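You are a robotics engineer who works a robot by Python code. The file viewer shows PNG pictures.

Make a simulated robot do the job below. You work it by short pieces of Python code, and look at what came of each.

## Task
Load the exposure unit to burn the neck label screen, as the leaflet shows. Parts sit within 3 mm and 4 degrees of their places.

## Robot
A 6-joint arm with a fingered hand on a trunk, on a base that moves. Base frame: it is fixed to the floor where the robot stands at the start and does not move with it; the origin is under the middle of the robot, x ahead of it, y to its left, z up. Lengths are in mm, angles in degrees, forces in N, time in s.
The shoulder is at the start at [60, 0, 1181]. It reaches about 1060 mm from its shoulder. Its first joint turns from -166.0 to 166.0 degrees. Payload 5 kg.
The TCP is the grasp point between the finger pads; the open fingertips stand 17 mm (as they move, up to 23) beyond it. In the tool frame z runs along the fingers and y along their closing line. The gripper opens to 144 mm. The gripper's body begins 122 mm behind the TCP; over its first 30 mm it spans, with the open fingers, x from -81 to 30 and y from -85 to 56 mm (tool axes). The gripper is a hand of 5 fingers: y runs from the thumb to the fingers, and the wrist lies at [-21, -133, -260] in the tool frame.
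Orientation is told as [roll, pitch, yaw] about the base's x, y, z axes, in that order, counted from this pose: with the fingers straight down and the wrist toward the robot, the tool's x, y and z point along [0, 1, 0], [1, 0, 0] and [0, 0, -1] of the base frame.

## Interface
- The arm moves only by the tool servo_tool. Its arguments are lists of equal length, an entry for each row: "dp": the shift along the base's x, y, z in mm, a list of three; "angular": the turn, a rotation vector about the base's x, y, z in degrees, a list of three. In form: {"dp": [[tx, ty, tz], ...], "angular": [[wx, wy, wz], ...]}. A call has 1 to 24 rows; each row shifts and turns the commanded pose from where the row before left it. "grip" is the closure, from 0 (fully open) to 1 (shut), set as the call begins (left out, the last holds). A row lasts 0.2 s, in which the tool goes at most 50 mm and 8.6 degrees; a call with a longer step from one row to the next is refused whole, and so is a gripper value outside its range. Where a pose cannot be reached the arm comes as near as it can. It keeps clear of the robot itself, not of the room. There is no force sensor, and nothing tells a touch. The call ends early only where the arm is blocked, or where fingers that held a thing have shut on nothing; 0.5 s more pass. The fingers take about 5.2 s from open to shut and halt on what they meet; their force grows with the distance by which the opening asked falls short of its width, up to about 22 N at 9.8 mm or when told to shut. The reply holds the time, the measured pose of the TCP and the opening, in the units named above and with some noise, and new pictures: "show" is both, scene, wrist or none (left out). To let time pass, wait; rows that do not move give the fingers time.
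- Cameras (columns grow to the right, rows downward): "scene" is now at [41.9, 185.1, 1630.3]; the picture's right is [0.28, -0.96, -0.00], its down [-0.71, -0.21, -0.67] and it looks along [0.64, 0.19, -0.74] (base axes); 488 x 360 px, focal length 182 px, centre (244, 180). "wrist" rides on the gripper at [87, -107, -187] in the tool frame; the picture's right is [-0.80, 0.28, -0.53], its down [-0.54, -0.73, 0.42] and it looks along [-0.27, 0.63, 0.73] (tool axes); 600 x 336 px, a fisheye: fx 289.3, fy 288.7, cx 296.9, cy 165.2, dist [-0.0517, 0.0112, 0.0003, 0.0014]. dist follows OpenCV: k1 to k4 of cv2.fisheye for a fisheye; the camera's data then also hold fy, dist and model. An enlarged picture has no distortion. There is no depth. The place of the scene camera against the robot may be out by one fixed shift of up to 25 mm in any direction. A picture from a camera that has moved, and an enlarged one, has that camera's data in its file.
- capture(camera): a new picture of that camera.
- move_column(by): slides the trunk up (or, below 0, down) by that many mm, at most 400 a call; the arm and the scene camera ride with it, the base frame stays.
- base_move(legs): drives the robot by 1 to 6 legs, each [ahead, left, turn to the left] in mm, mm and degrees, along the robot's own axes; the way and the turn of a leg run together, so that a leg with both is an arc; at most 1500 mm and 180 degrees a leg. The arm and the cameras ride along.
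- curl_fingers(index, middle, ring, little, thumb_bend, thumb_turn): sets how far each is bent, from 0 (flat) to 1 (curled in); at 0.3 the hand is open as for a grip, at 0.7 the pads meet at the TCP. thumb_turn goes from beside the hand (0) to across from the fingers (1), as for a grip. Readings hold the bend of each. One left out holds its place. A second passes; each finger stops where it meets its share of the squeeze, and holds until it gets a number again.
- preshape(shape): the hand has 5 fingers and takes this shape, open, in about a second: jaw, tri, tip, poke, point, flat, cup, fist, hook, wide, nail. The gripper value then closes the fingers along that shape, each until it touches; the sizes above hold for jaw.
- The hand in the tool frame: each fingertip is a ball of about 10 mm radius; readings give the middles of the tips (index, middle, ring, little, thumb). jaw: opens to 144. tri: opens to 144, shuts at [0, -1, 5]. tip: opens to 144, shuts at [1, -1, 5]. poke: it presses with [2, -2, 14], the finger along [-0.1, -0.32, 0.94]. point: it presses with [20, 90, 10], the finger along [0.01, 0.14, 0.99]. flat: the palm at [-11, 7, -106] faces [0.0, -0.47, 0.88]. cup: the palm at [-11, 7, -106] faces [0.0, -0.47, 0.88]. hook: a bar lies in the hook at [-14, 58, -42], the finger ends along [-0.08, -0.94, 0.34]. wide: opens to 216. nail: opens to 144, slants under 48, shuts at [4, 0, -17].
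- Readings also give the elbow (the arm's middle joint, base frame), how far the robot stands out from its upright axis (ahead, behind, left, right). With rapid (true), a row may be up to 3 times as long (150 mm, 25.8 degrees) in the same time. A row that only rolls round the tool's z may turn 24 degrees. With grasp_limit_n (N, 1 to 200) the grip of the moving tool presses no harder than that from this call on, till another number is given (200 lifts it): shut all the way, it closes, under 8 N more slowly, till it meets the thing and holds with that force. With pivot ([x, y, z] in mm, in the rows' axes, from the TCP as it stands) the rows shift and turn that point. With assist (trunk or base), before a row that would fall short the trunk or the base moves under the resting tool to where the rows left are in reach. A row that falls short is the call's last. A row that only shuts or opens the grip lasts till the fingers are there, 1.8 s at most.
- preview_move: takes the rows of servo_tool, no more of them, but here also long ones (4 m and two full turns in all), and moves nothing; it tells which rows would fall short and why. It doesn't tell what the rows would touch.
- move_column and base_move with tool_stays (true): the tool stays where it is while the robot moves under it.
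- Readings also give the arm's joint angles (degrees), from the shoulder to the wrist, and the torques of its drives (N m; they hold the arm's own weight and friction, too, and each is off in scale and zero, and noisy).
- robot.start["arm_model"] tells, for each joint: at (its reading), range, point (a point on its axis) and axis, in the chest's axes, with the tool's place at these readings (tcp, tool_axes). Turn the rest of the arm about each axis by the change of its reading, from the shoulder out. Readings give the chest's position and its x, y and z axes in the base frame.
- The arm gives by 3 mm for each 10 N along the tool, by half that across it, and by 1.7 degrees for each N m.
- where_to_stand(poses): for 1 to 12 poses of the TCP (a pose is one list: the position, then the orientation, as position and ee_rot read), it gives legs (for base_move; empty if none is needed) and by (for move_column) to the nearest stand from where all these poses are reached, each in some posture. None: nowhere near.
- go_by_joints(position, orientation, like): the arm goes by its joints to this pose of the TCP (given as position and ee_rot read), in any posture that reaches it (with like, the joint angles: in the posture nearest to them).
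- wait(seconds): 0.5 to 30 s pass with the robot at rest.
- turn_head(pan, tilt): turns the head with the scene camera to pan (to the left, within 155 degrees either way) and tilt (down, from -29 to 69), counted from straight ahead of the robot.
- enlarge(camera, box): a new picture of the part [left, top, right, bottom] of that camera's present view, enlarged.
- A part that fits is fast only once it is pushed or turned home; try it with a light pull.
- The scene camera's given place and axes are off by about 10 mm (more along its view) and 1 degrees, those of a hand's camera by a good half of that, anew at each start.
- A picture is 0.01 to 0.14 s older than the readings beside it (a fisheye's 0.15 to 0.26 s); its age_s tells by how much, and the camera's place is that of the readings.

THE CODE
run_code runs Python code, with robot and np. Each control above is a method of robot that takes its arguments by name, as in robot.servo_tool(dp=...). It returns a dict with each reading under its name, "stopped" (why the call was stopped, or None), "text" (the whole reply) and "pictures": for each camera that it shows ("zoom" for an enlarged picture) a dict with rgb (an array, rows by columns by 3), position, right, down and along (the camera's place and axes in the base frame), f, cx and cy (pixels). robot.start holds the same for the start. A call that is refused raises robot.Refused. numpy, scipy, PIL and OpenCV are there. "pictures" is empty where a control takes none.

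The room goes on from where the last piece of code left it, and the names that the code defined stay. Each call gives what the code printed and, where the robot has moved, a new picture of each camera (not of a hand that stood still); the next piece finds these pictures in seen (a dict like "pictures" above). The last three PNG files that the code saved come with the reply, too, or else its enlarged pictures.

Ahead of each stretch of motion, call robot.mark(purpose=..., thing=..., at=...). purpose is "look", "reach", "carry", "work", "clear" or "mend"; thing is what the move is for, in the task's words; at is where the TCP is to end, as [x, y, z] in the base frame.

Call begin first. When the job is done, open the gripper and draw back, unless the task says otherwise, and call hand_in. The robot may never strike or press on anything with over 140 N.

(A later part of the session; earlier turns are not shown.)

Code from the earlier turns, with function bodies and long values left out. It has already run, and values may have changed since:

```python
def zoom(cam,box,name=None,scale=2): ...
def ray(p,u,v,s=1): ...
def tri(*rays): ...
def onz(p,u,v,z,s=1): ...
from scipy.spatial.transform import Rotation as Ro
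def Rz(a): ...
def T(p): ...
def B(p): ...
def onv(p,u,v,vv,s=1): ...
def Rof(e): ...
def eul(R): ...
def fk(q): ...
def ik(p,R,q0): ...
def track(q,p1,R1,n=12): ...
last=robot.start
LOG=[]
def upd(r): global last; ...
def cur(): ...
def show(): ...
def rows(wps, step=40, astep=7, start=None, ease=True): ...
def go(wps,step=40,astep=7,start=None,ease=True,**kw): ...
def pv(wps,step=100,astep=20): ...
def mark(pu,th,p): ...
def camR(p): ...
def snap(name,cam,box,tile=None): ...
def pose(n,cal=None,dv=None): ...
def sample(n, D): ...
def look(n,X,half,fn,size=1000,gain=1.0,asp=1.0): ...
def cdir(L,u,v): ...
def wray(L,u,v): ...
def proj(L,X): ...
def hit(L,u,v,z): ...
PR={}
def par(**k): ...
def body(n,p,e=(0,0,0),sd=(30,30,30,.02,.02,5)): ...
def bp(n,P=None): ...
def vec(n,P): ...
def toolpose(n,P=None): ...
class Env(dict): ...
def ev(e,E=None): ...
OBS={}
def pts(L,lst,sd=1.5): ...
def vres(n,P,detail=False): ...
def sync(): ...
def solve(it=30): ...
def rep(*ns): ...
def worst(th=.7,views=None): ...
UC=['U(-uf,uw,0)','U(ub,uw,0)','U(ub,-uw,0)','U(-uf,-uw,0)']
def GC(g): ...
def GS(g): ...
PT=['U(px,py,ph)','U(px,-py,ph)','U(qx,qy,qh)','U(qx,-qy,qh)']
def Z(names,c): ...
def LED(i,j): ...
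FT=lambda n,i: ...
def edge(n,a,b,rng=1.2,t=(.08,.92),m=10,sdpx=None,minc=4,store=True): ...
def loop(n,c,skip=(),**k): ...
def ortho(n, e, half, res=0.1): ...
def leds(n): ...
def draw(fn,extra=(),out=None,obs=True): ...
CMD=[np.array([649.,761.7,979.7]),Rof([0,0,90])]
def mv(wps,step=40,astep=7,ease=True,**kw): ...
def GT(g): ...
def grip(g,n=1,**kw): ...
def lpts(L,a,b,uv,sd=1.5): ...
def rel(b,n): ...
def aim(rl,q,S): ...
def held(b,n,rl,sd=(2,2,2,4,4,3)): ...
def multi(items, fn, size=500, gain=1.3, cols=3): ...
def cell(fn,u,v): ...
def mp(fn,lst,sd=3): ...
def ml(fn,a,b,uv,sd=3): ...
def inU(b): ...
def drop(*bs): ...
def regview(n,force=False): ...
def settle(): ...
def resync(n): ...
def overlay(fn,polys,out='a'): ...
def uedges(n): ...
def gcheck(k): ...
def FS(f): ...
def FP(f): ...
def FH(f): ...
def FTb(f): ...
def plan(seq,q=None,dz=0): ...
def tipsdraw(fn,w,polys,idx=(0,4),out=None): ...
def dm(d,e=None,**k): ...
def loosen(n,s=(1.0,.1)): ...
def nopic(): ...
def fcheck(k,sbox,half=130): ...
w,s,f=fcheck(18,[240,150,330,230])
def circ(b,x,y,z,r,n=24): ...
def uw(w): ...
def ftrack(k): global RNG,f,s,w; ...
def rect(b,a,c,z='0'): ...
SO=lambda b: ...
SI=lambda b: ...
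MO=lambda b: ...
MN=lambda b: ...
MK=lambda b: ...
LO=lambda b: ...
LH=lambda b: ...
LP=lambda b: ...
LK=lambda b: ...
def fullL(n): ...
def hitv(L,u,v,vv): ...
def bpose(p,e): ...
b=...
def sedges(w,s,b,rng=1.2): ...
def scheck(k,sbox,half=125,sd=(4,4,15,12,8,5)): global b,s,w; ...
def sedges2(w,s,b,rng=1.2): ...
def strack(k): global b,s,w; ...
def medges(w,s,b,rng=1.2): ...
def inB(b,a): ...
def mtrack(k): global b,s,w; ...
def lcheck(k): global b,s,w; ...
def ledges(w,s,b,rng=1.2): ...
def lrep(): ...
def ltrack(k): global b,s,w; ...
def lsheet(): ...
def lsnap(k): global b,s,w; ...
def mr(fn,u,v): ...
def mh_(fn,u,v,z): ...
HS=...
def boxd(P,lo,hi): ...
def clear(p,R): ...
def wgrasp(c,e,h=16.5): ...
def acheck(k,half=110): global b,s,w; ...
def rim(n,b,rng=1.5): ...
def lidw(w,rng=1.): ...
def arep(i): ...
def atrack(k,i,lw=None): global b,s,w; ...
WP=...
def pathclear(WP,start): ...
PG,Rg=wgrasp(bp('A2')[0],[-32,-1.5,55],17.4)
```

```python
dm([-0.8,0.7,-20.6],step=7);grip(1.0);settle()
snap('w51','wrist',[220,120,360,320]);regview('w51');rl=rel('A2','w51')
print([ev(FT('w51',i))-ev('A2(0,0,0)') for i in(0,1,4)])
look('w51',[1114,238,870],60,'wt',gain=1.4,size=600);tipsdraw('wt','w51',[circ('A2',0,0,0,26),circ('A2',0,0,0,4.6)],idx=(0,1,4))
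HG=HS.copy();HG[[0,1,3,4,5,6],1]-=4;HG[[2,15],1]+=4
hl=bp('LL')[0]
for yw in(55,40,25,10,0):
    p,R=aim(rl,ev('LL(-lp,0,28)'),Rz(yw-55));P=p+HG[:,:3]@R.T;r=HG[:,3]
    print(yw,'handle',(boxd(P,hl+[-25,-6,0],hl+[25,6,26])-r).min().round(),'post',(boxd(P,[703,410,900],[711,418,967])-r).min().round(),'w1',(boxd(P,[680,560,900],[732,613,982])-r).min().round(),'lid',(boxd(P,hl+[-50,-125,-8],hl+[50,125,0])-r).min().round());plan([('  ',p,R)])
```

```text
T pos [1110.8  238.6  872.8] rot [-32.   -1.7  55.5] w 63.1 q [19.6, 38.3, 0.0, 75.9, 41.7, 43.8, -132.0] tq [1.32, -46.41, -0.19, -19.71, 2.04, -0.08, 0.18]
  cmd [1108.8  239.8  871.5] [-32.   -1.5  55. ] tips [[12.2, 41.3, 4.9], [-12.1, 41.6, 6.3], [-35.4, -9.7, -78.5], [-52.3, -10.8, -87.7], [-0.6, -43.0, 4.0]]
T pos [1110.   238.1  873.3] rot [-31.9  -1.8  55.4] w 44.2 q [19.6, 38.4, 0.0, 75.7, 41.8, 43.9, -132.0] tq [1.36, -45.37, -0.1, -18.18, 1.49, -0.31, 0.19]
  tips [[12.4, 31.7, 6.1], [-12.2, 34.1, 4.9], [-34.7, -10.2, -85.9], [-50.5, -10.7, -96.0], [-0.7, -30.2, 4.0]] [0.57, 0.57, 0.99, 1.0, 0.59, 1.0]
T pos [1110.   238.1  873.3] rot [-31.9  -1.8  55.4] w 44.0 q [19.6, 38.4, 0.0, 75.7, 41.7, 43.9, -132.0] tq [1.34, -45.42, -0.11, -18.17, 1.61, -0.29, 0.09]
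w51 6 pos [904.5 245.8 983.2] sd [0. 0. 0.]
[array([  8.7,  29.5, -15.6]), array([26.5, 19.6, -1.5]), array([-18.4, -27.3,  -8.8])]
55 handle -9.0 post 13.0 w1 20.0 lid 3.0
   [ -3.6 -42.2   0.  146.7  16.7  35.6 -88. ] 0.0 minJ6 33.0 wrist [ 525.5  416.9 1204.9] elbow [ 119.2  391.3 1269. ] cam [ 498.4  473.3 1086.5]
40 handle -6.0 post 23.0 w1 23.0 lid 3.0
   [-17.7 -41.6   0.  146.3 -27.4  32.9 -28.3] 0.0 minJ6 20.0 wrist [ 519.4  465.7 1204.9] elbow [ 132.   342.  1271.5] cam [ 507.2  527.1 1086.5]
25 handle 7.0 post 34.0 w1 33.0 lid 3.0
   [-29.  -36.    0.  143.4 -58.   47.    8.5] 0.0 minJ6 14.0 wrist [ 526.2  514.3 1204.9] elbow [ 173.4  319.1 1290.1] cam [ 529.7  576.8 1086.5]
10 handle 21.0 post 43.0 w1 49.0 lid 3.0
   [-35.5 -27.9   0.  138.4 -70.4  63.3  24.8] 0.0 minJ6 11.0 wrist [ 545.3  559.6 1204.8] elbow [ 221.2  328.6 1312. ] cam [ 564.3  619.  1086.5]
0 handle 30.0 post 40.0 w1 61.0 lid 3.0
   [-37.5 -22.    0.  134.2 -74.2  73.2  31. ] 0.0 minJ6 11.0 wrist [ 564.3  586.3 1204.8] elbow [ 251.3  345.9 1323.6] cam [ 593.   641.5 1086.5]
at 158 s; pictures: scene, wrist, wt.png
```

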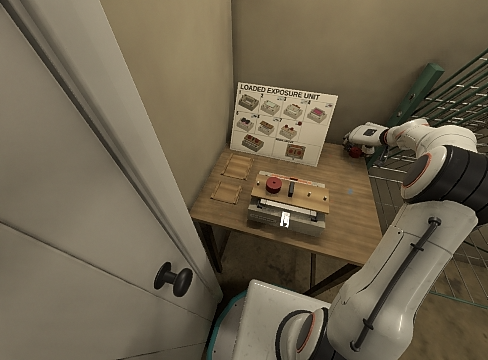

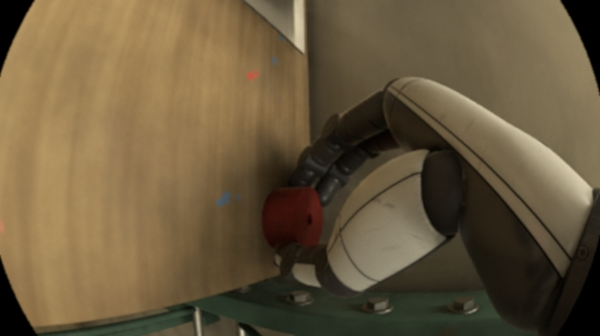

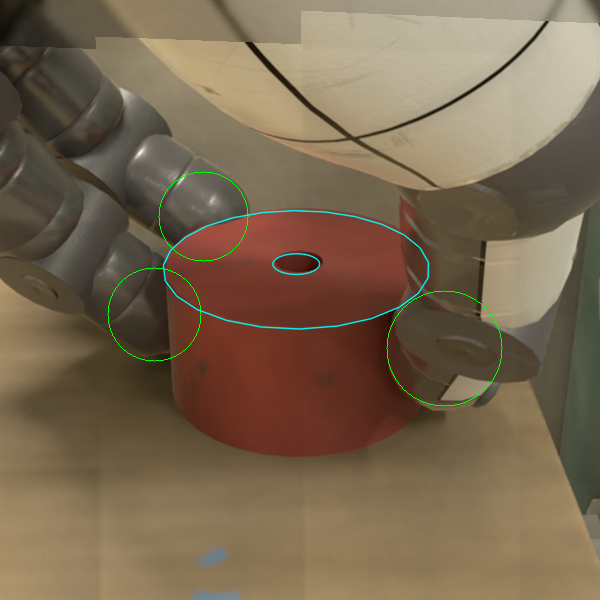

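```python
resync('w51');p,R=aim(rl,ev('LL(-lp,0,lph+28+20)'),Rz(-50));mark('carry','weight',p-[0,0,38])
mv([(CMD[0]+[-2,1,15],None),(CMD[0]+[-30,15,50],None),([1000,310,985],None)],step=16);settle()
w,s,b='w52','s52','A52'
snap(w,'wrist',[220,120,360,320]);snap(s,'scene',[290,100,390,190]);regview(s);held(b,w,rl,(3,3,3,6,6,.05));loosen(w)
for rng in(3,1.5): c=(rim(w,b,rng),rim(s,b,rng));solve(8)
print(c);arep(0)
multi([(w,b+'(0,0,-10)',55),(s,b+'(0,0,-10)',55)],'m',size=600,cols=2);overlay('m',[circ(b,0,0,0,25.9),circ(b,0,0,0,4.6),circ(b,0,0,-28,25.9)],'m')
for mid,yw in(([850,390,1050],45),([850,390,1080],35),([800,400,1070],50),([850,390,1060],20)):
    print(mid,yw);plan([('',mid,[-32,-1.5,yw]),('',[p[0]+15,p[1],1050],R),('',p,R)])
```

```text
T pos [1001.5  311.8  983.5] rot [-32.   -1.6  55.4] w 43.4 q [15.9, 12.5, 0.0, 97.5, 36.0, 43.8, -123.2] tq [1.03, -37.81, -0.03, -23.55, 2.64, -0.8, 0.06]
  cmd [1000.  310.  985.] [-32.   -1.8  55.3] tips [[12.4, 31.7, 6.1], [-12.2, 34.1, 4.9], [-35.4, -7.2, -92.9], [-52.1, -8.6, -101.0], [-0.7, -30.2, 4.0]]
T pos [1001.6  311.7  983.3] rot [-32.   -1.6  55.4] w 43.4 q [15.9, 12.5, 0.0, 97.5, 36.0, 43.7, -123.2] tq [1.15, -39.15, -0.16, -23.39, 2.68, -0.88, 0.09]
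w52 6 pos [ 795.1  320.5 1093.5] sd [0. 0. 0.]
s52 4 pos [ 309.   589.2 1430. ] sd [0. 0. 0.]
cost 989.6 n 4640 7
cost 954.0 n 4642 6
(31, 35)
offset [ 296.6 -154.7  -11.8] tilt [-0.3  0.5] in hand [-4.2  2.3 -3.3] before [-4.5  3.  -2.8]
[850, 390, 1050] 45
 [  5.1 -17.4   0.  120.1  12.9  36.8 -84. ] 0.0 minJ6 37.0 wrist [ 666.6  374.1 1278.3] elbow [ 259.3  410.6 1330.2] cam [ 649.7  434.7 1159.7]
 [-34.9 -25.2   0.  126.3 -70.1  74.7  15.5] 0.0 minJ6 34.0 wrist [ 569.2  573.3 1277.7] elbow [ 232.9  338.3 1317.6] cam [ 593.1  630.9 1159.4]
 [-36.7 -26.6   0.  132.  -71.4  72.8  21.2] 0.0 minJ6 73.0 wrist [ 554.2  573.3 1243.1] elbow [ 228.8  330.8 1314.8] cam [ 578.1  630.9 1124.8]
[850, 390, 1080] 35
 [ -0.3 -18.    0.  116.4  -9.7  38.3 -54.9] 0.0 minJ6 35.0 wrist [ 667.1  406.2 1308.3] elbow [ 255.5  404.1 1329.4] cam [ 660.5  468.9 1189.7]
 [-34.9 -25.2   0.  126.3 -70.1  74.7  15.5] 0.0 minJ6 39.0 wrist [ 569.2  573.3 1277.7] elbow [ 232.9  338.3 1317.6] cam [ 593.1  630.9 1159.4]
 [-36.7 -26.6   0.  132.  -71.4  72.8  21.2] 0.0 minJ6 73.0 wrist [ 554.2  573.3 1243.1] elbow [ 228.8  330.8 1314.8] cam [ 578.1  630.9 1124.8]
[800, 400, 1070] 50
 [  7.1 -25.8   0.  123.8  15.4  45.2 -93.7] 0.0 minJ6 42.0 wrist [ 618.4  368.5 1298.3] elbow [ 209.8  419.  1316.4] cam [ 596.5  427.1 1179.7]
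 [-34.9 -25.2   0.  126.3 -70.1  74.7  15.5] 0.0 minJ6 39.0 wrist [ 569.2  573.3 1277.7] elbow [ 232.9  338.3 1317.6] cam [ 593.1  630.9 1159.4]
 [-36.7 -26.6   0.  132.  -71.4  72.8  21.2] 0.0 minJ6 73.0 wrist [ 554.2  573.3 1243.1] elbow [ 228.8  330.8 1314.8] cam [ 578.1  630.9 1124.8]
[850, 390, 1060] 20
 [ -7.9 -15.3   0.  116.9 -40.2  41.5 -15.7] 0.0 minJ6 29.0 wrist [ 678.3  452.8 1288.3] elbow [ 272.4  396.8 1332.4] cam [ 687.4  515.2 1169.7]
 [-34.9 -25.2   0.  126.3 -70.1  74.7  15.5] 0.0 minJ6 43.0 wrist [ 569.2  573.3 1277.7] elbow [ 232.9  338.3 1317.6] cam [ 593.1  630.9 1159.4]
 [-36.7 -26.6   0.  132.  -71.4  72.8  21.2] 0.0 minJ6 73.0 wrist [ 554.2  573.3 1243.1] elbow [ 228.8  330.8 1314.8] cam [ 578.1  630.9 1124.8]
at 162 s; pictures: scene, wrist, m.png
```

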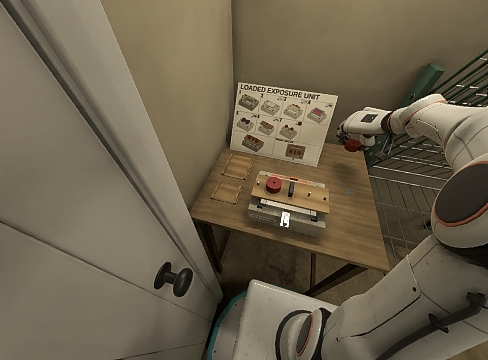

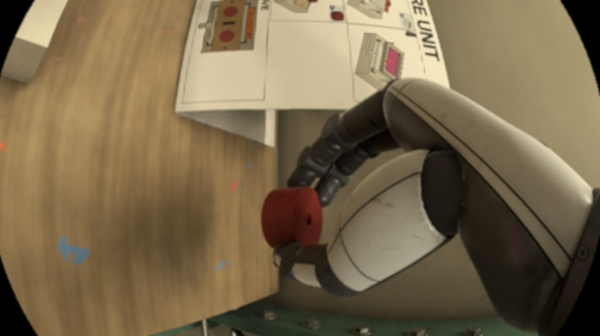

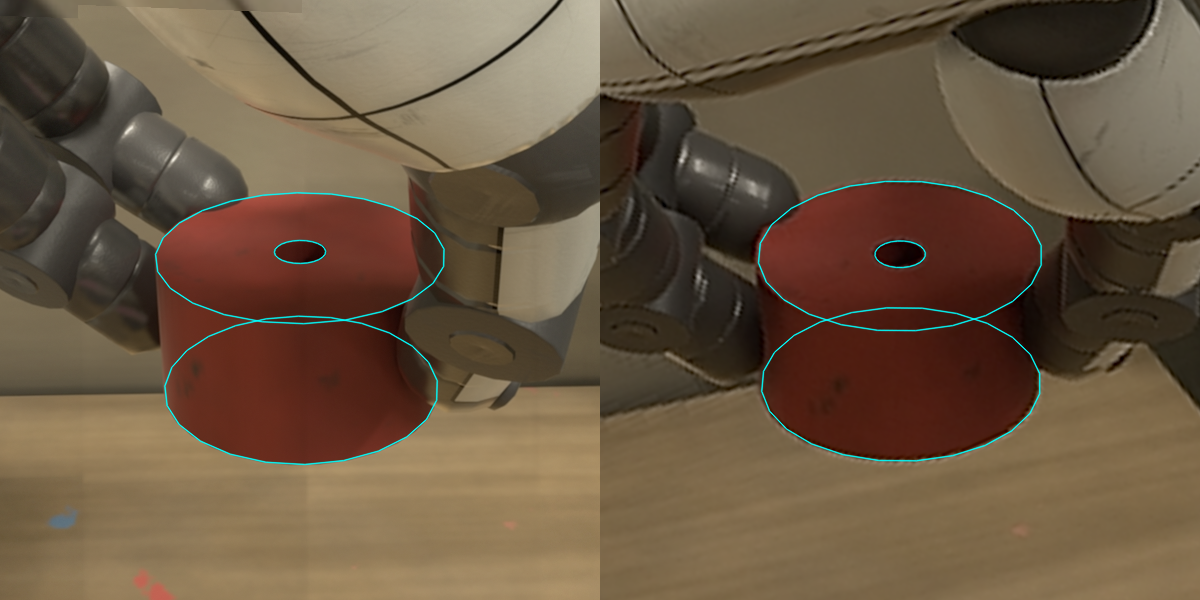

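```python
rl=rel(b,w);resync(w);p,R=aim(rl,ev('LL(-lp,0,lph+28+10)'),Rz(-48))
WP=[([850,390,1055],[-32,-1.5,25]),([p[0]+20,p[1]-8,1040],R),([p[0],p[1],1022],R),(p,R)]
print(pathclear(WP,tuple(CMD)));dp,an=rows(WP,24,5);t=robot.preview_move(dp=dp,angular=an)['text'];print(t)
if t.startswith('every row'):
    mv(WP,step=24,astep=5);settle();acheck(53)
```

```text
{'wall': 128, 'post': 150, 'shelf': 109, 'table': 114, 'unit': 63, 'leaf': 33}
every row is in reach
fingertips at the last pose, as now bent (base frame): [[861.0, 169.0, 996.0], [857.0, 149.0, 1009.0], [823.0, 190.0, 1104.0], [818.0, 180.0, 1119.0], [798.0, 176.0, 1002.0]]
T pos [ 705.   468.2 1005. ] rot [-31.7  -1.7   7.2] w 42.0 q [-36.0, -27.2, 0.0, 133.7, -70.4, 69.4, 21.7] tq [0.68, -12.75, -0.18, -22.32, -3.8, -1.98, 0.12]
  cmd [ 704.8  468.2 1005.2] [-31.4  -1.8   7.3] tips [[13.0, 31.8, 6.4], [-12.8, 32.0, 4.8], [-35.7, -5.7, -92.9], [-52.1, -8.6, -101.0], [-0.7, -30.2, 4.0]]
T pos [ 705.   468.4 1005.2] rot [-31.7  -1.8   7.2] w 42.0 q [-36.1, -27.2, 0.0, 133.7, -70.4, 69.4, 21.7] tq [0.28, -12.51, -0.16, -22.64, -3.77, -1.99, 0.14]
w53 9 pos [ 571.5  626.3 1115.8] sd [0. 0. 0.]
s53 4 pos [ 307.4  589.9 1430. ] sd [0. 0. 0.]
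at 167 s; pictures: scene, wrist, wt.png, st.png
```

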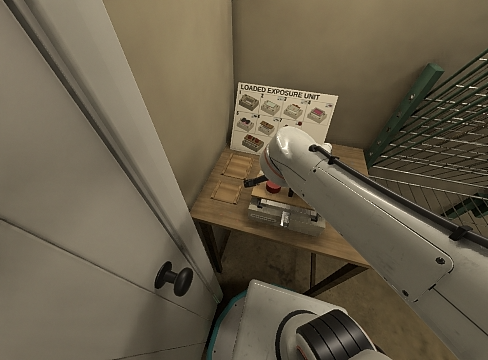

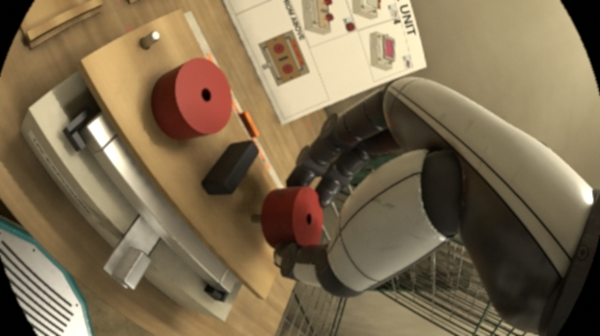

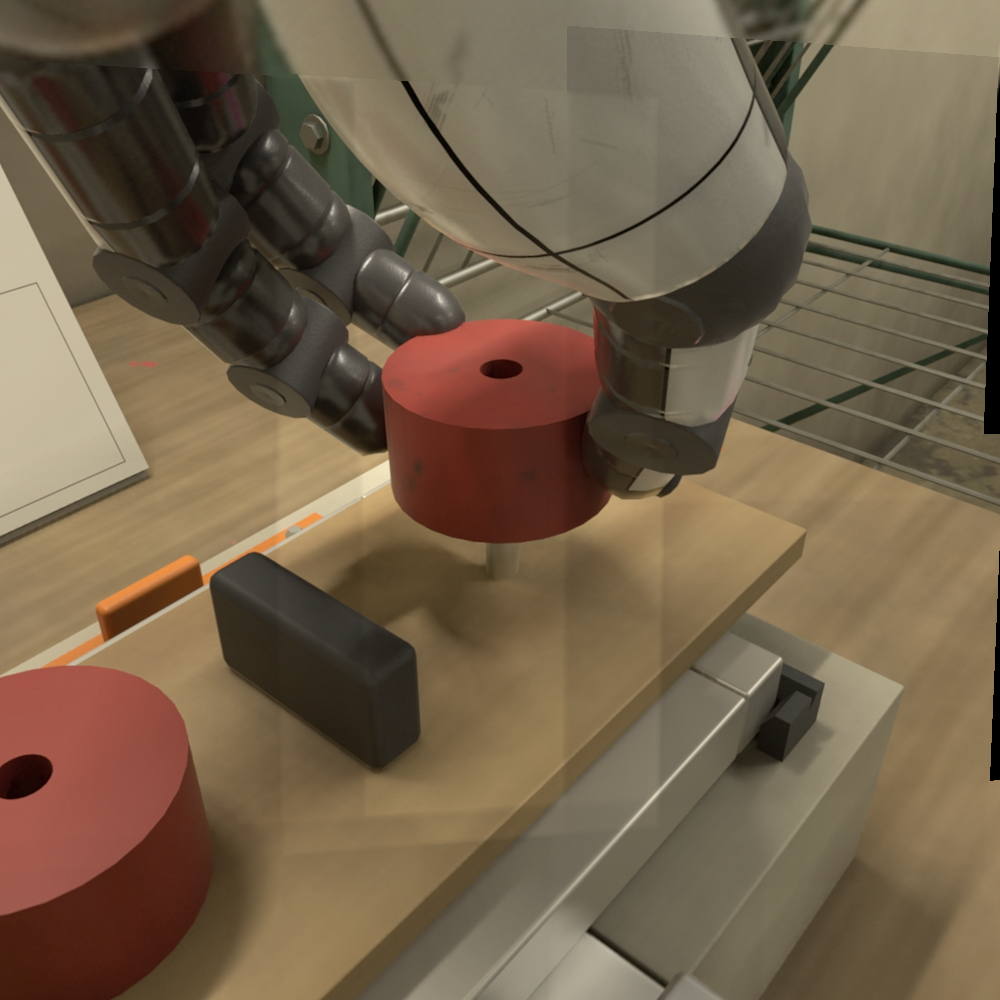

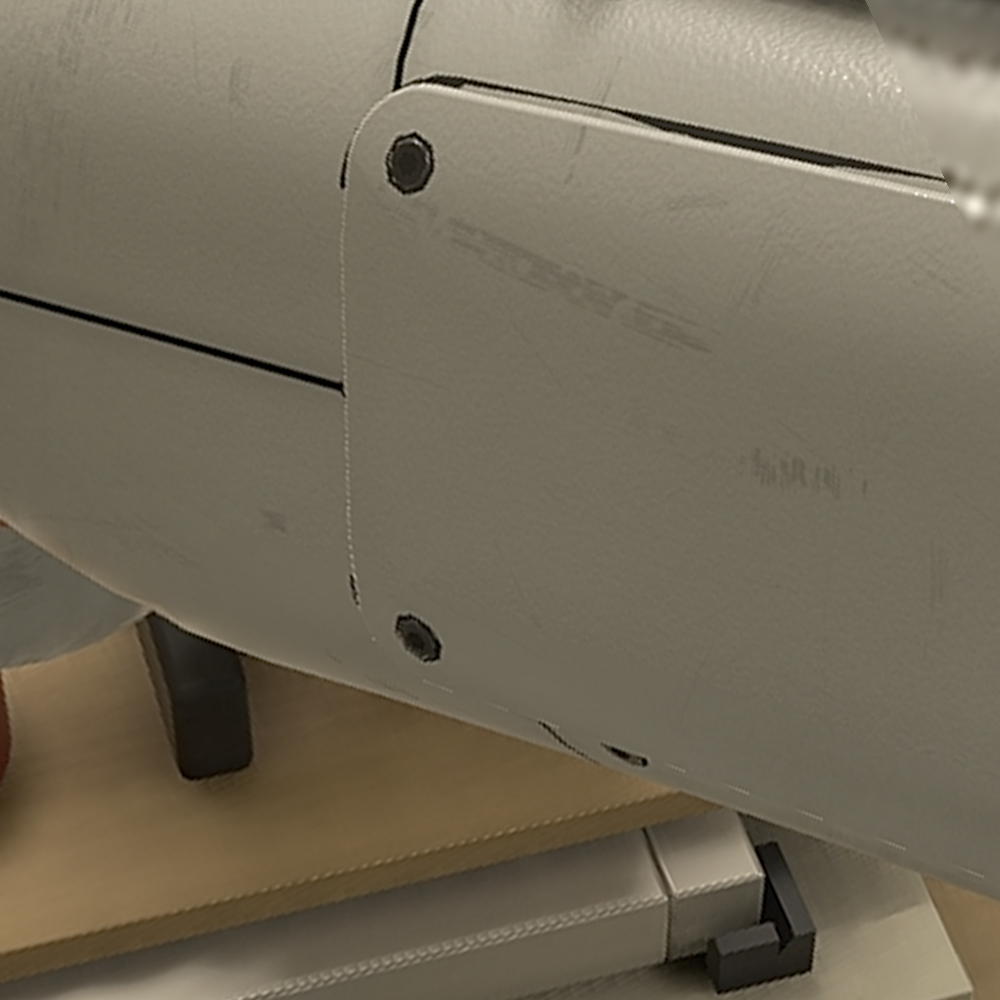

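```python
snap(w,'wrist',[10,0,360,336]);drop('A47','A48','A52')
q,S=bp('LL');body('LM',q,(0,0,PR['LL_5']),(.6,.6,.3,.05,.05,.3));par(pr=(3.9,.3))
def lidw2(w,rng=1.):
    o=LO('LM');oc,_=pose(w);q,S=bp('LM');v=S.T@(oc-q)+[60,0,0];az=np.arctan2(v[1],v[0])
    r=[edge(w,UC[0],UC[3],t=(.02,.4),rng=rng),edge(w,UC[3],UC[0],t=(.02,.3),rng=rng),edge(w,UC[0],UC[1],t=(.02,.25),rng=rng),edge(w,UC[3],UC[2],t=(.02,.2),rng=rng),
     edge(w,o[1],o[2],rng=rng),edge(w,o[1],o[0],rng=rng),edge(w,o[0],o[3],t=(.02,.3),rng=rng),edge(w,o[2],o[3],t=(.02,.12),rng=rng),edge(w,o[3],o[2],t=(.25,.35),rng=min(rng,1))]
    for a in(az+np.pi/2,az-np.pi/2): r.append(edge(w,*[f'LM(-lp+pr*{np.cos(a):.2f},pr*{np.sin(a):.2f},{z})' for z in(0.5,PZ)],rng=min(rng,1.5),m=4,minc=2,sdpx=.6))
    return r
PZ=8
pts('wt',[(b+'(0,0,0)',501.5,369),(LO('LM')[0],806,531),(UC[3],904,688)],1)
solve(8)
for rng in(2.5,1): c=(rim(w,b,rng+.5),lidw2(w,rng));solve(8)
def arep(i): print('offset',ev(b+'(0,0,-wt)')-ev(LP('LM')[i]),'tilt',bp(b)[1][:2,2]*57.3,'in hand',rel(b,w)[0],'before',rl[0])
print(c);arep(0);rep(b,'LM','pr','d'+w);print(inU('LM'));worst(.4,views=[w])
def ashow():
    multi([(w,b+'(0,0,-25)',45),(w,'LM(0,0,0)',170)],'m',size=650,cols=2);overlay('m',[circ(b,0,0,0,25.9),circ(b,0,0,0,4.6),circ(b,0,0,-28,25.9),circ('LM','-lp',0,0,4),circ('U','px','py','ph',2.8),LO('LM'),UC],'m')
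ashow()
```

```text
w53 16 pos [ 571.5  626.3 1115.8] sd [0. 0. 0.]
cost 886.6 n 4477 5
cost 961.6 n 4606 8
cost 1003.6 n 4609 8
(26, [10, 10, 10, 10, 10, 10, 10, 10, 10, 4, 4])
offset [-0.7  0.4  9.8] tilt [0.4 1. ] in hand [-4.   2.7 -3.2] before [-4.2  2.3 -3.3]

A53 [706.61, 467.1, 1010.16, -0.99, -0.46, -48.15] sd [0.39, 0.4, 0.37, 0.25, 0.26, 0.05] 
LM [706.46, 526.06, 954.05, -0.01, 0.03, 90.6] sd [0.25, 0.24, 0.24, 0.05, 0.05, 0.07] pr=3.9±0.0 
dw53 [1.35, -0.31, -0.01, 0.01, 0.05, 0.03] sd [0.32, 0.4, 0.32, 0.06, 0.07, 0.04] 
(array([-0.7, -0.4, 34.4]), array([-0.,  0., 90.]))
w53 [('U(-uf,-uw,0)', 0.5), (('A53(wr*0.69970+-1.0717,wr*-0.71444+-1.0496,0)', 'A53(wr*0.69970+1.0717,wr*-0.71444+1.0496,0)'), 1.6), (('A53(wr*0.91066+0.6197,wr*0.41315+-1.3660,0)', 'A53(wr*0.91066+-0.6197,wr*0.41315+1.3660,0)'), -1.2), (('A53(wr*0.82508+0.8475,wr*0.56501+-1.2376,0)', 'A53(wr*0.82508+-0.8475,wr*0.56501+1.2376,0)'), -1.3), (('A53(wr*0.71444+1.0496,wr*0.69970+-1.0717,0)', 'A53(wr*0.71444+-1.0496,wr*0.69970+1.0717,0)'), -0.6)]
at 167 s; pictures: m.png
```

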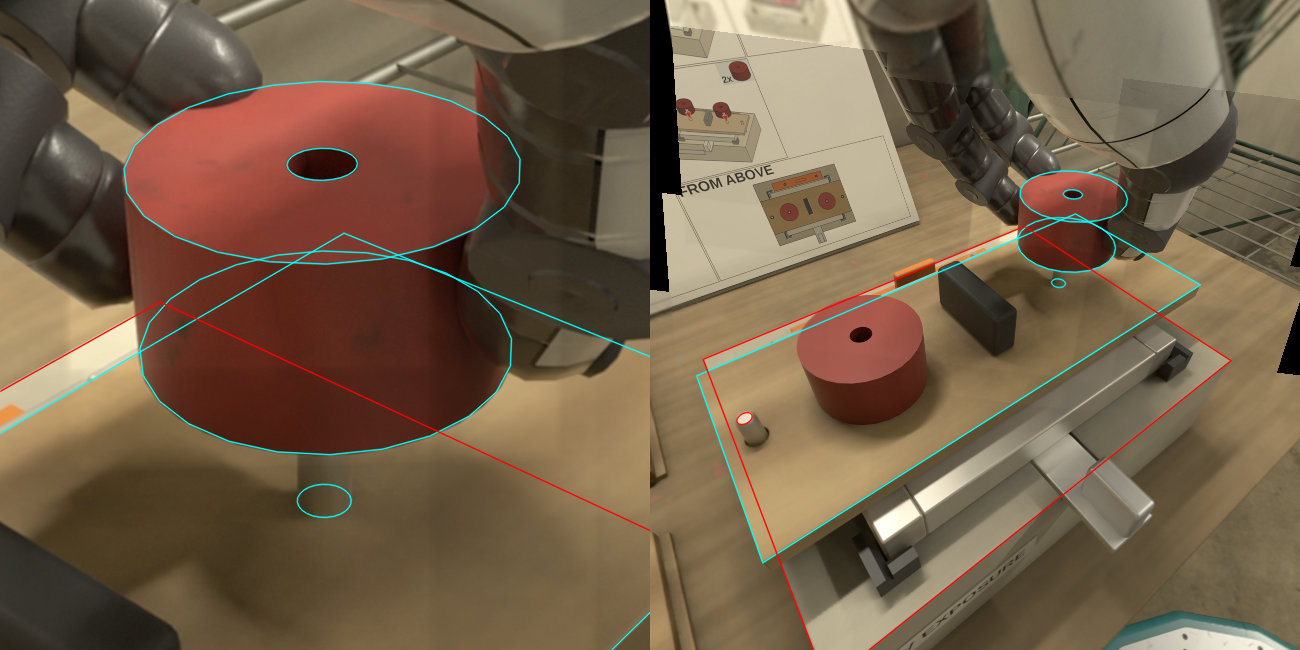

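```python
def atrack2(k):
    global w,b
    old=b;w,b=f'w{k}',f'A{k}'
    snap(w,'wrist',[10,0,360,336]);held(b,w,rl,(1.,1.,1.,2,2,.05));loosen(w);drop(old)
    for rng in(2.5,1):
        c=(rim(w,b,rng+.5),lidw2(w,rng))
        for key in list(OBS[w]):
            if not isinstance(key,str) and 'pr*' in key[0]: del OBS[w][key]
        solve(8)
    print(c);arep(0);ashow()
rl=rel(b,w);dm([.5,-.3,-8],[.6,-.2,0],step=3);settle();atrack2(54)
```

```text
T pos [705.  467.4 998.8] rot [-31.   -2.1   7.1] w 42.0 q [-35.5, -27.3, 0.0, 134.8, -70.2, 67.7, 23.2] tq [0.5, -13.01, -0.18, -22.59, -3.79, -1.86, 0.12]
  cmd [705.3 467.9 997.2] [-30.8  -2.1   7.3] tips [[13.0, 31.8, 6.4], [-12.8, 32.0, 4.8], [-35.7, -5.7, -92.9], [-52.1, -8.6, -101.0], [-0.7, -30.2, 4.0]]
T pos [705.  467.5 998.9] rot [-31.   -2.1   7.2] w 41.9 q [-35.6, -27.4, 0.0, 134.8, -70.2, 67.7, 23.2] tq [0.85, -12.57, -0.08, -22.62, -3.7, -1.95, 0.18]
w54 16 pos [ 572.5  625.7 1109.2] sd [0. 0. 0.]
cost 1018.9 n 4698 8
cost 1001.0 n 4695 6
(25, [10, 10, 10, 10, 10, 10, 10, 10, 10, 1, 1])
offset [ 0.3 -0.1  2.6] tilt [-0.1  0.4] in hand [-3.7  2.6 -3.2] before [-4.   2.7 -3.2]
at 169 s; pictures: scene, wrist, m.png
```

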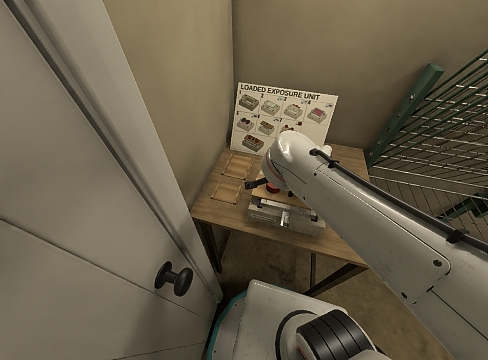

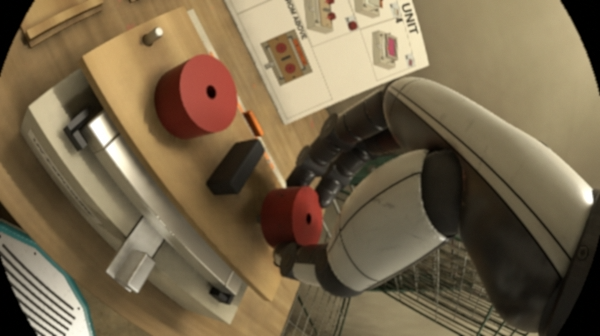

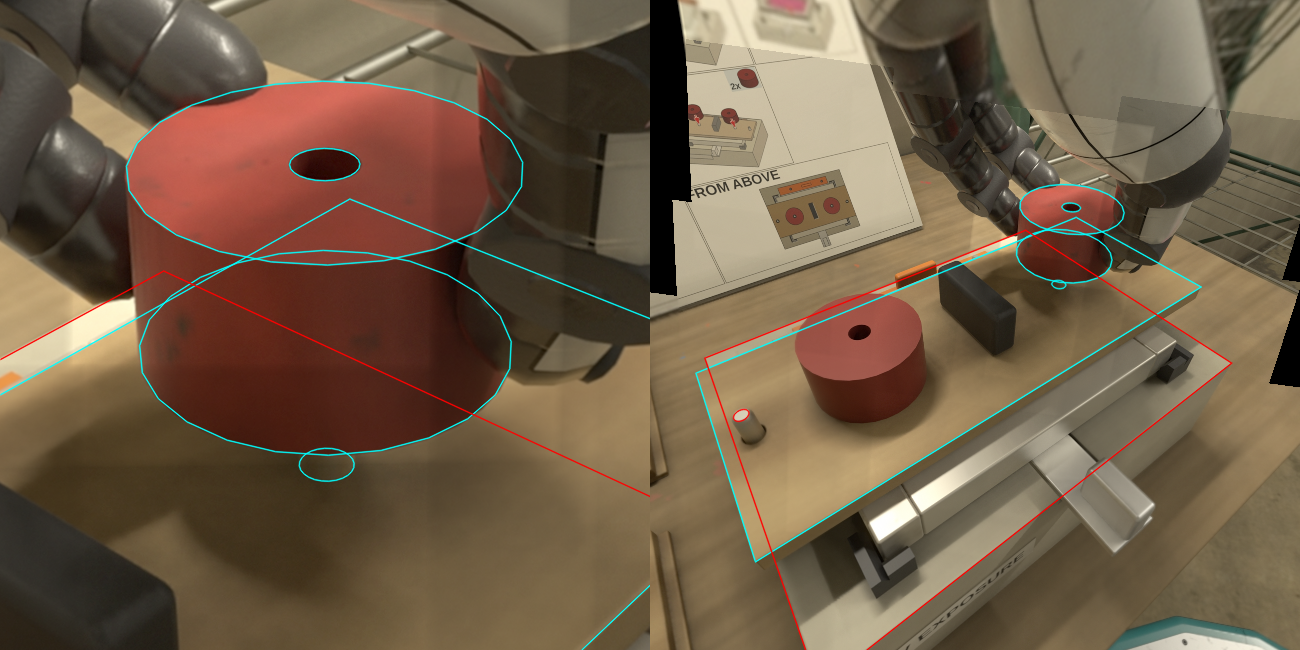

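```python
rl=rel(b,w);dm([-.2,0,-8],step=2);settle();atrack2(55)
off=ev(b+'(0,0,-wt)')-ev(LP('LM')[0])
if off[2]<-3.5 and np.hypot(*off[:2])<1.3:
    rl=rel(b,w);dm([0,0,-(PR['lph']+off[2])-.3],step=3.5);settle();atrack2(56)
```

```text
T pos [704.3 468.1 990. ] rot [-31.1  -2.1   7.2] w 41.8 q [-35.6, -27.1, 0.0, 135.8, -70.5, 66.9, 24.6] tq [0.12, -13.14, -0.03, -21.66, -3.81, -1.93, 0.12]
  cmd [705.1 467.9 989.2] [-30.8  -2.1   7.3] tips [[13.0, 31.8, 6.4], [-12.8, 32.0, 4.8], [-35.7, -5.7, -92.9], [-52.1, -8.6, -101.0], [-0.7, -30.2, 4.0]]
T pos [704.4 468.2 990.2] rot [-31.   -2.1   7.2] w 41.8 q [-35.6, -27.1, 0.0, 135.8, -70.5, 66.9, 24.5] tq [1.02, -12.59, -0.16, -22.68, -3.7, -1.82, 0.16]
w55 16 pos [ 572.5  624.2 1102.7] sd [0. 0. 0.]
cost 1030.4 n 4786 6
cost 1025.4 n 4784 5
(26, [10, 10, 10, 10, 10, 10, 9, 10, 9, 0, 0])
offset [-0.2 -0.2 -5.1] tilt [-0.1  0.5] in hand [-3.7  2.6 -3.2] before [-3.7  2.6 -3.2]
T pos [707.1 468.1 977.4] rot [-31.1  -2.1   7. ] w 41.8 q [-35.4, -26.2, 0.0, 137.0, -71.1, 65.1, 27.2] tq [0.18, -11.03, -0.41, -20.76, -3.18, -1.79, 0.2]
  cmd [705.1 467.9 975.8] [-30.8  -2.1   7.3] tips [[13.0, 31.8, 6.4], [-12.8, 32.0, 4.8], [-35.7, -5.7, -92.9], [-52.1, -8.6, -101.0], [-0.7, -30.2, 4.0]]
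T pos [707.1 468.2 977.3] rot [-31.1  -2.1   7. ] w 41.8 q [-35.5, -26.2, 0.0, 137.1, -71.1, 65.1, 27.2] tq [0.39, -11.59, -0.24, -20.6, -2.83, -1.58, 0.19]
w56 16 pos [ 573.2  625.  1089.3] sd [0. 0. 0.]
cost 1166.2 n 4874 8
cost 1164.8 n 4871 8
(26, [10, 10, 10, 10, 10, 10, 10, 10, 7, 0, 0])
offset [  1.5   0.8 -18.6] tilt [0.2 0.5] in hand [-3.8  2.7 -3.1] before [-3.7  2.6 -3.2]
at 173 s; pictures: scene, wrist, m.png
```

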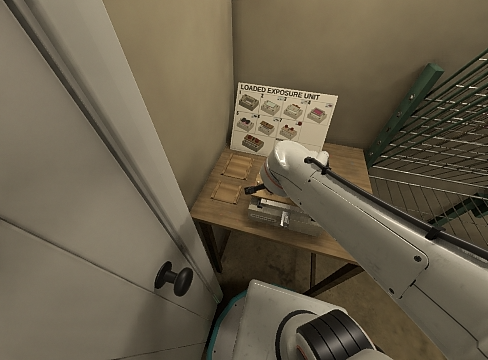

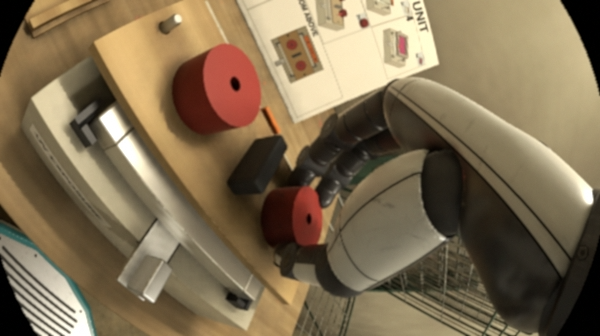

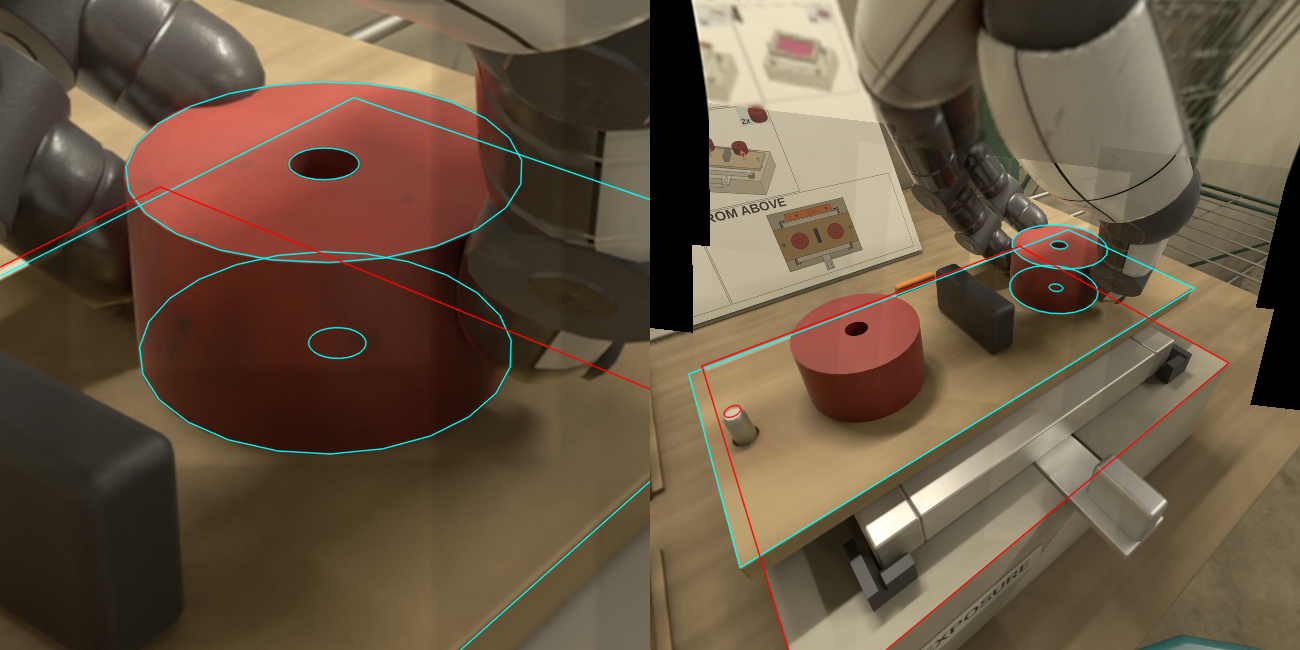

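```python
drop('A56');resync(w)
WP=[(CMD[0]+[0,0,50],None),([730,400,1075],[-20,-1,20]),([700,260,1100],[-5,0,40])]
dp,an=rows(WP,28,6);t=robot.preview_move(dp=dp,angular=an)['text'];print(t,pathclear(WP,tuple(CMD)))
if t.startswith('every row'):
    mark('clear','weight',[700,260,1100]);grip(0.58);mv(WP,step=28,astep=6);settle()
    snap('s60','scene',[180,70,400,270]);snap('w60','wrist',[0,0,330,336]);regview('s60');regview('w60');loosen('w60')
    look('s60',[700,526,935],150,'st',gain=1.2,size=1200);look('w60',[705,510,935],170,'wt',gain=1.2)
```

```text
would fall short: row 4, 5, 6, 7, 8, 9, 10, 11, 12 (row 4: the arm would meet the robot's body; short by 5.0 mm and 1.0 degrees; another posture of the arm reaches the last pose; with assist the robot looks for a place from which the rows are in reach)
fingertips at the last pose, as now bent (base frame): [[771.0, 1.0, 1092.0], [780.0, -23.0, 1095.0], [747.0, -49.0, 1195.0], [750.0, -65.0, 1203.0], [716.0, -31.0, 1095.0]] {'wall': 362, 'post': 318, 'shelf': 172, 'table': 111, 'unit': 40, 'leaf': 235}
at 173 s; pictures: scene, wrist
```

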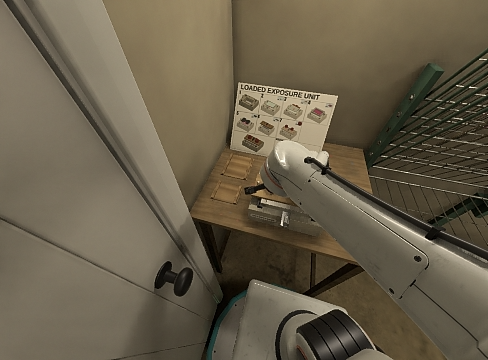

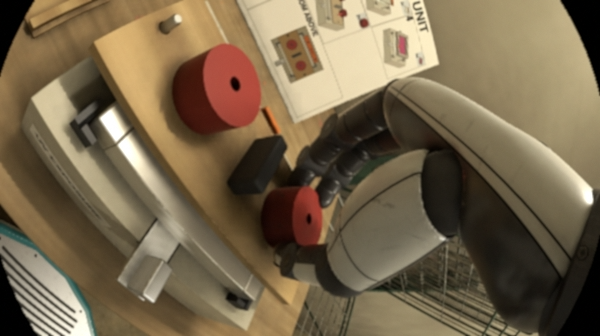

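```python
WP=[(CMD[0]+[0,0,50],None),([800,420,1065],[-22,-1,20]),([810,310,1090],[-8,0,50])]
dp,an=rows(WP,28,6);t=robot.preview_move(dp=dp,angular=an)['text'];print(t,pathclear(WP,tuple(CMD)))
if t.startswith('every row'):
    mark('clear','weight',[810,310,1090]);grip(0.58);mv(WP,step=28,astep=6);settle()
    snap('s60','scene',[180,70,400,270]);snap('w60','wrist',[0,0,330,336]);regview('s60');regview('w60');loosen('w60')
    look('s60',[700,526,935],150,'st',gain=1.2,size=1200);look('w60',[705,510,935],170,'wt',gain=1.2)
```

```text
every row is in reach
fingertips at the last pose, as now bent (base frame): [[888.0, 10.0, 1082.0], [901.0, -12.0, 1086.0], [871.0, -38.0, 1186.0], [877.0, -53.0, 1196.0], [839.0, -30.0, 1085.0]] {'wall': 282, 'post': 247, 'shelf': 130, 'table': 111, 'unit': 40, 'leaf': 197}
T pos [705.9 467.5 976. ] rot [-31.2  -2.    7.1] w 60.3 q [-35.4, -26.2, 0.0, 137.1, -71.1, 65.1, 27.2] tq [0.87, -11.08, 0.14, -19.71, -2.83, -1.29, 0.18]
  tips [[11.8, 40.5, 4.9], [-11.4, 39.8, 5.9], [-35.4, -11.0, -82.5], [-52.2, -9.6, -90.5], [0.1, -40.7, 3.4]] [0.53, 0.53, 0.97, 0.97, 0.53, 1.0]
T pos [ 809.9  307.9 1089.1] rot [-7.6 -0.5 50.3] w 60.3 q [26.7, -3.3, 0.0, 97.1, 11.2, 86.7, -111.4] tq [0.78, -24.14, 0.35, -19.36, 2.88, 0.46, 0.16]
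  cmd [ 810.  310. 1090.] [-8.  0. 50.] tips [[11.8, 40.5, 4.9], [-11.4, 39.8, 5.9], [-35.5, -9.7, -77.3], [-51.0, -11.4, -88.4], [0.1, -40.7, 3.4]]
T pos [ 810.2  307.8 1089.1] rot [-7.5 -0.5 50.3] w 60.3 q [26.6, -3.2, 0.0, 96.9, 11.1, 86.8, -111.3] tq [0.81, -24.52, -0.13, -19.34, 2.98, 0.42, 0.11]
s60 12 pos [ 308.1  589.1 1430.1] sd [0. 0. 0.]
w60 16 pos [ 654.4  295.7 1262.1] sd [0. 0. 0.]
at 178 s; pictures: scene, wrist, st.png, wt.png
```

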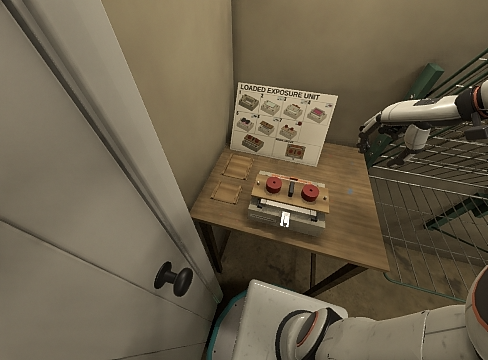

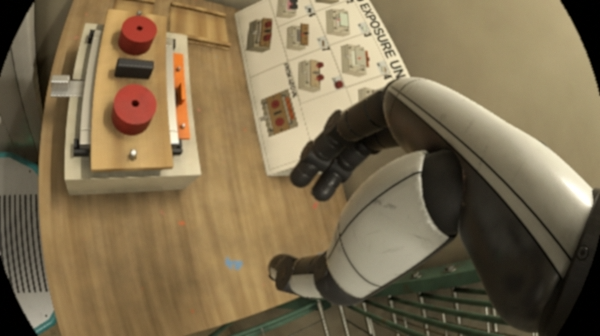

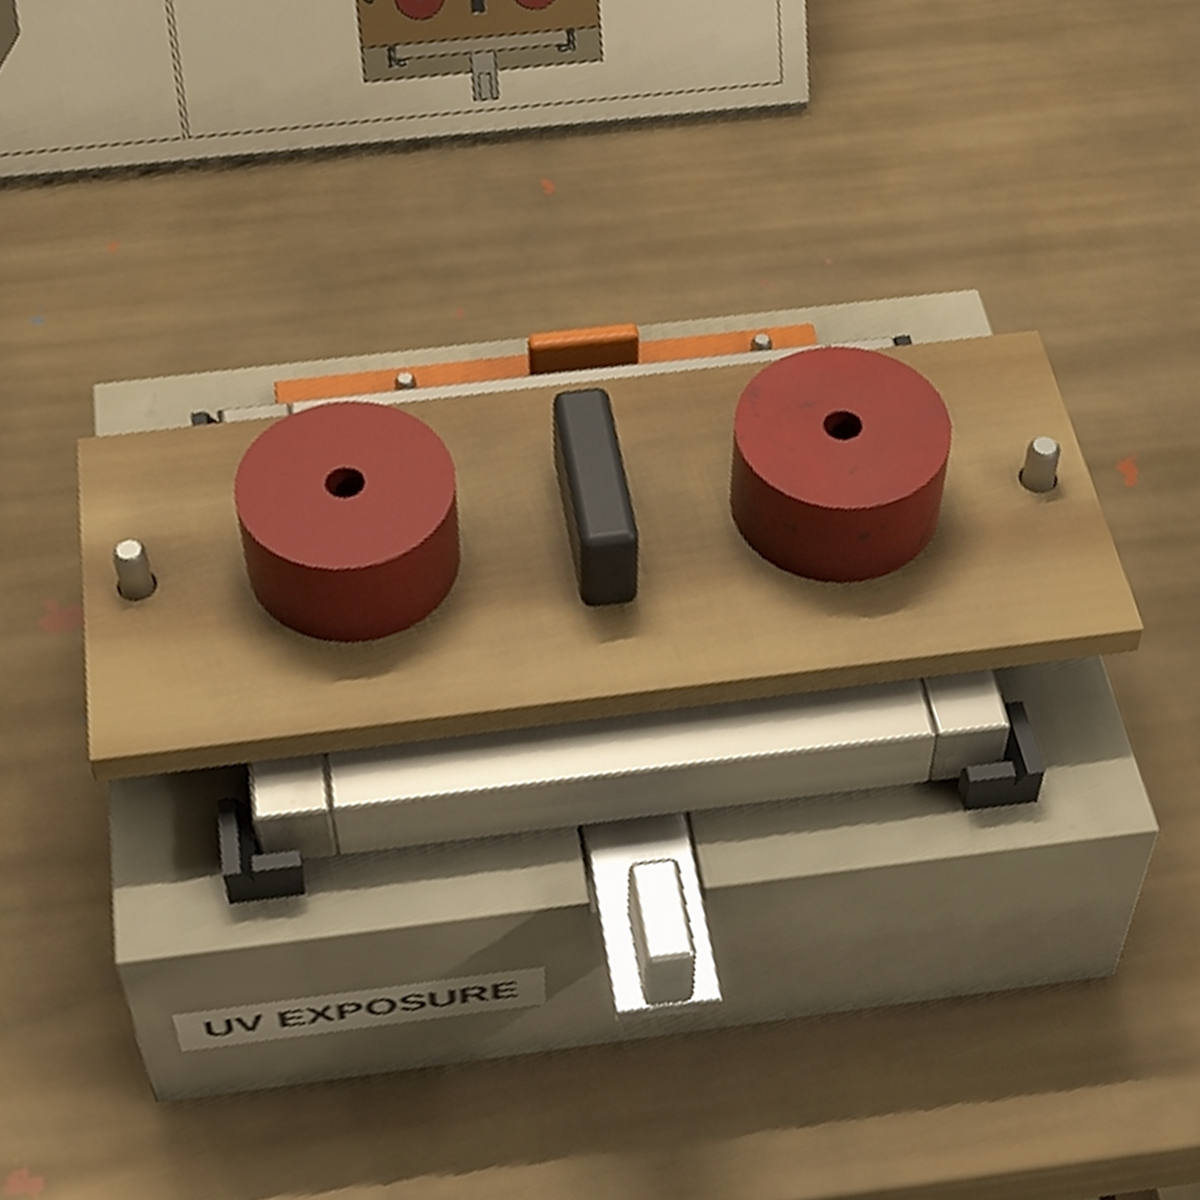

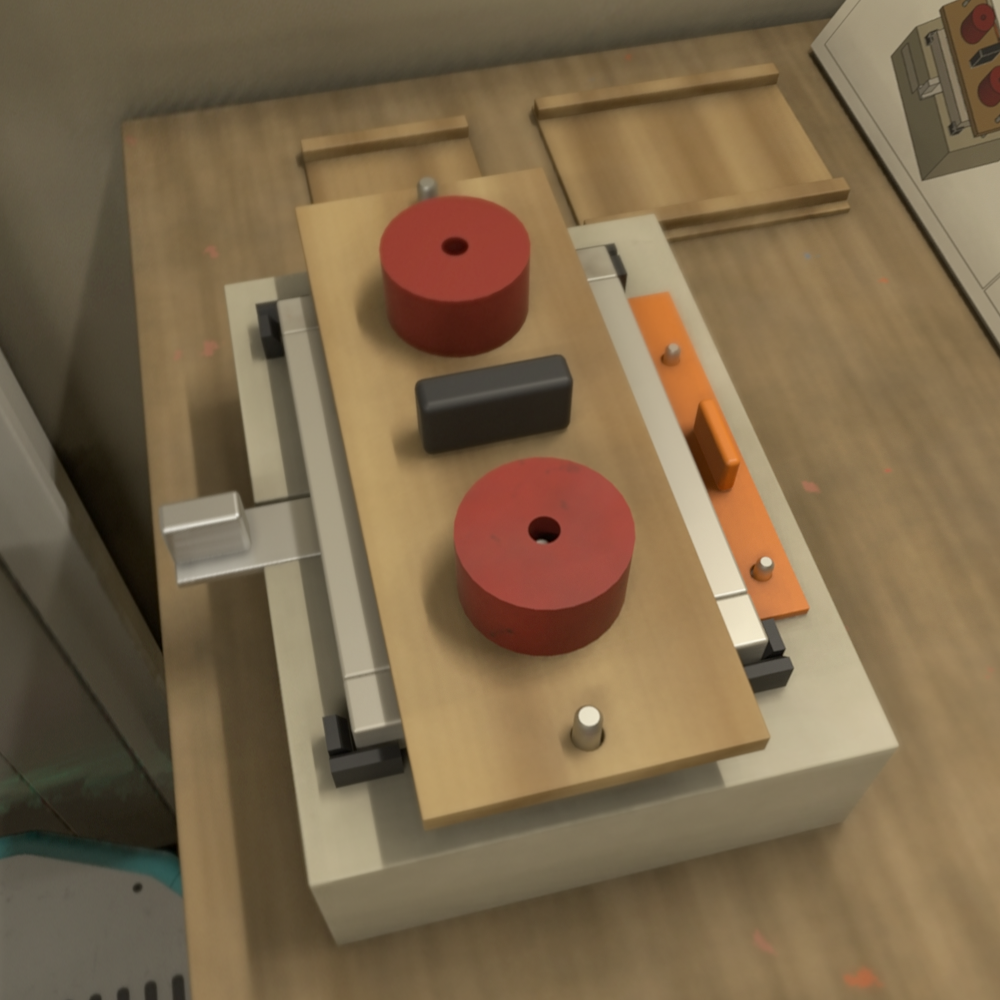

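```python
q,S=bp('U');yw=PR['U_5'];sd=(3,3,3,2,2,3)
body('Gf',q,(0,0,yw),(3,3,3,.5,.5,1.5));body('Ff',ev('U(79,0,3.5)'),(0,0,yw),(3,3,3,2,.5,3));body('Sf',ev('U(1,0,21.3)'),(0,0,yw),sd);body('Lf',ev('U(0,0,34)'),(0,0,yw+90),sd)
body('Af',ev('U(0,60,62)'),(0,0,yw),(3,3,3,2,2,.05));body('Bf',ev('U(1,-60,62)'),(0,0,yw),(3,3,3,2,2,.05));body('Mf',ev('U(.5,0,23.5)'),(0,0,yw),sd)
pts('wt',Z(UC,[(225,285),(655,214),(898,746),(310,887)])+Z(PT,[(427,183),(588,717),(672,347),(766,562)])+Z(LO('Lf'),[(423,820),(296,207),(543,168),(770,738)])+[('Af(0,0,0)',455,245),('Bf(0,0,0)',544,530)]+Z(FS('Ff'),[None,(669,292),(808,608)])+Z(SO('Sf'),[(278,300),(609,247),(768,640),(354,731)])+Z(GT('Gf'),[(159,506),(237,491),(242,515),(163,531)])+Z(GS('Gf'),[None,None,None,(177,583)]),1)
pts('st',Z(LO('Lf'),[(1142,629),(88,762),(77,439),(1039,331)])+[('Af(0,0,0)',345,482),('Bf(0,0,0)',843,425)]+Z(FS('Ff'),[None,(274,381),(814,322)])+Z(SO('Sf'),[(254,816),(218,410),(893,339),(1009,726)])+Z(GT('Gf'),[(648,960),(631,861),(677,857),(695,955)])+Z(GS('Gf'),[(617,1011),None,None,(722,998)]),1.5)
regview('w34');loosen('w34');solve(10)
print(uedges('s60'),[rim(n,x) for n in('w60','s60') for x in('Af','Bf')])
for rng in(2.5,1): medges('w34','s34','Mf',rng);solve(8)
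for n,x in [('glass','Gf'),('film','Ff'),('screen','Sf'),('foam','Mf'),('lid','Lf'),('weight L','Af'),('weight R','Bf')]: print(n,*inU(x))
rep('qx','lp','mh','sm','lt');worst(.8,views=['w60','s60'])
multi([('s34','SS(-46,0,0)',85),('w56','SS(-50,60,3)',40)],'m',size=650,cols=2,gain=1.6)
```

```text
cost 1165.1 n 4974 8
(3, 10, 10, 6) [34, 32, 34, 34]
cost 1216.1 n 5247 8
cost 1230.4 n 5255 8
glass [-0.1 -0.9  1.2] [ 0.  -0.1 -0.1]
film [78.   0.4  4.8] [-0.7 -0.  -0.5]
screen [ 1.  -0.8 21.5] [ 0.1  0.3 -0.1]
foam [ 1.1 -1.4 24.7] [ 0.1 -0.2  0.1]
lid [-0.1  0.  33.7] [ 0.1  0.  90.2]
weight L [-0.2 59.4 62.7] [-0.4  0.2 -0. ]
weight R [  0.4 -60.3  62.6] [ 0.   0.1 -0. ]
qx=78.9±0.2 lp=59.9±0.1 mh=20.5±0.4 sm=18.8±0.4 lt=8.2±0.2 
w60 [('Sf(sa,sb,0)', 1.1), (('Bf(wr*-0.98767,wr*0.15655,-11)', 'Bf(wr*-0.98767,wr*0.15655,-17)'), -1.5)]
s60 [('Sf(sa,sb,0)', 1.6), (('Af(wr*0.82080+-0.8568,wr*-0.57121+-1.2312,0)', 'Af(wr*0.82080+0.8568,wr*-0.57121+1.2312,0)'), 1.8), (('Af(wr*0.81750+0.8639,wr*0.57593+-1.2262,0)', 'Af(wr*0.81750+-0.8639,wr*0.57593+1.2262,0)'), 2.1)]
at 178 s; pictures: m.png
```

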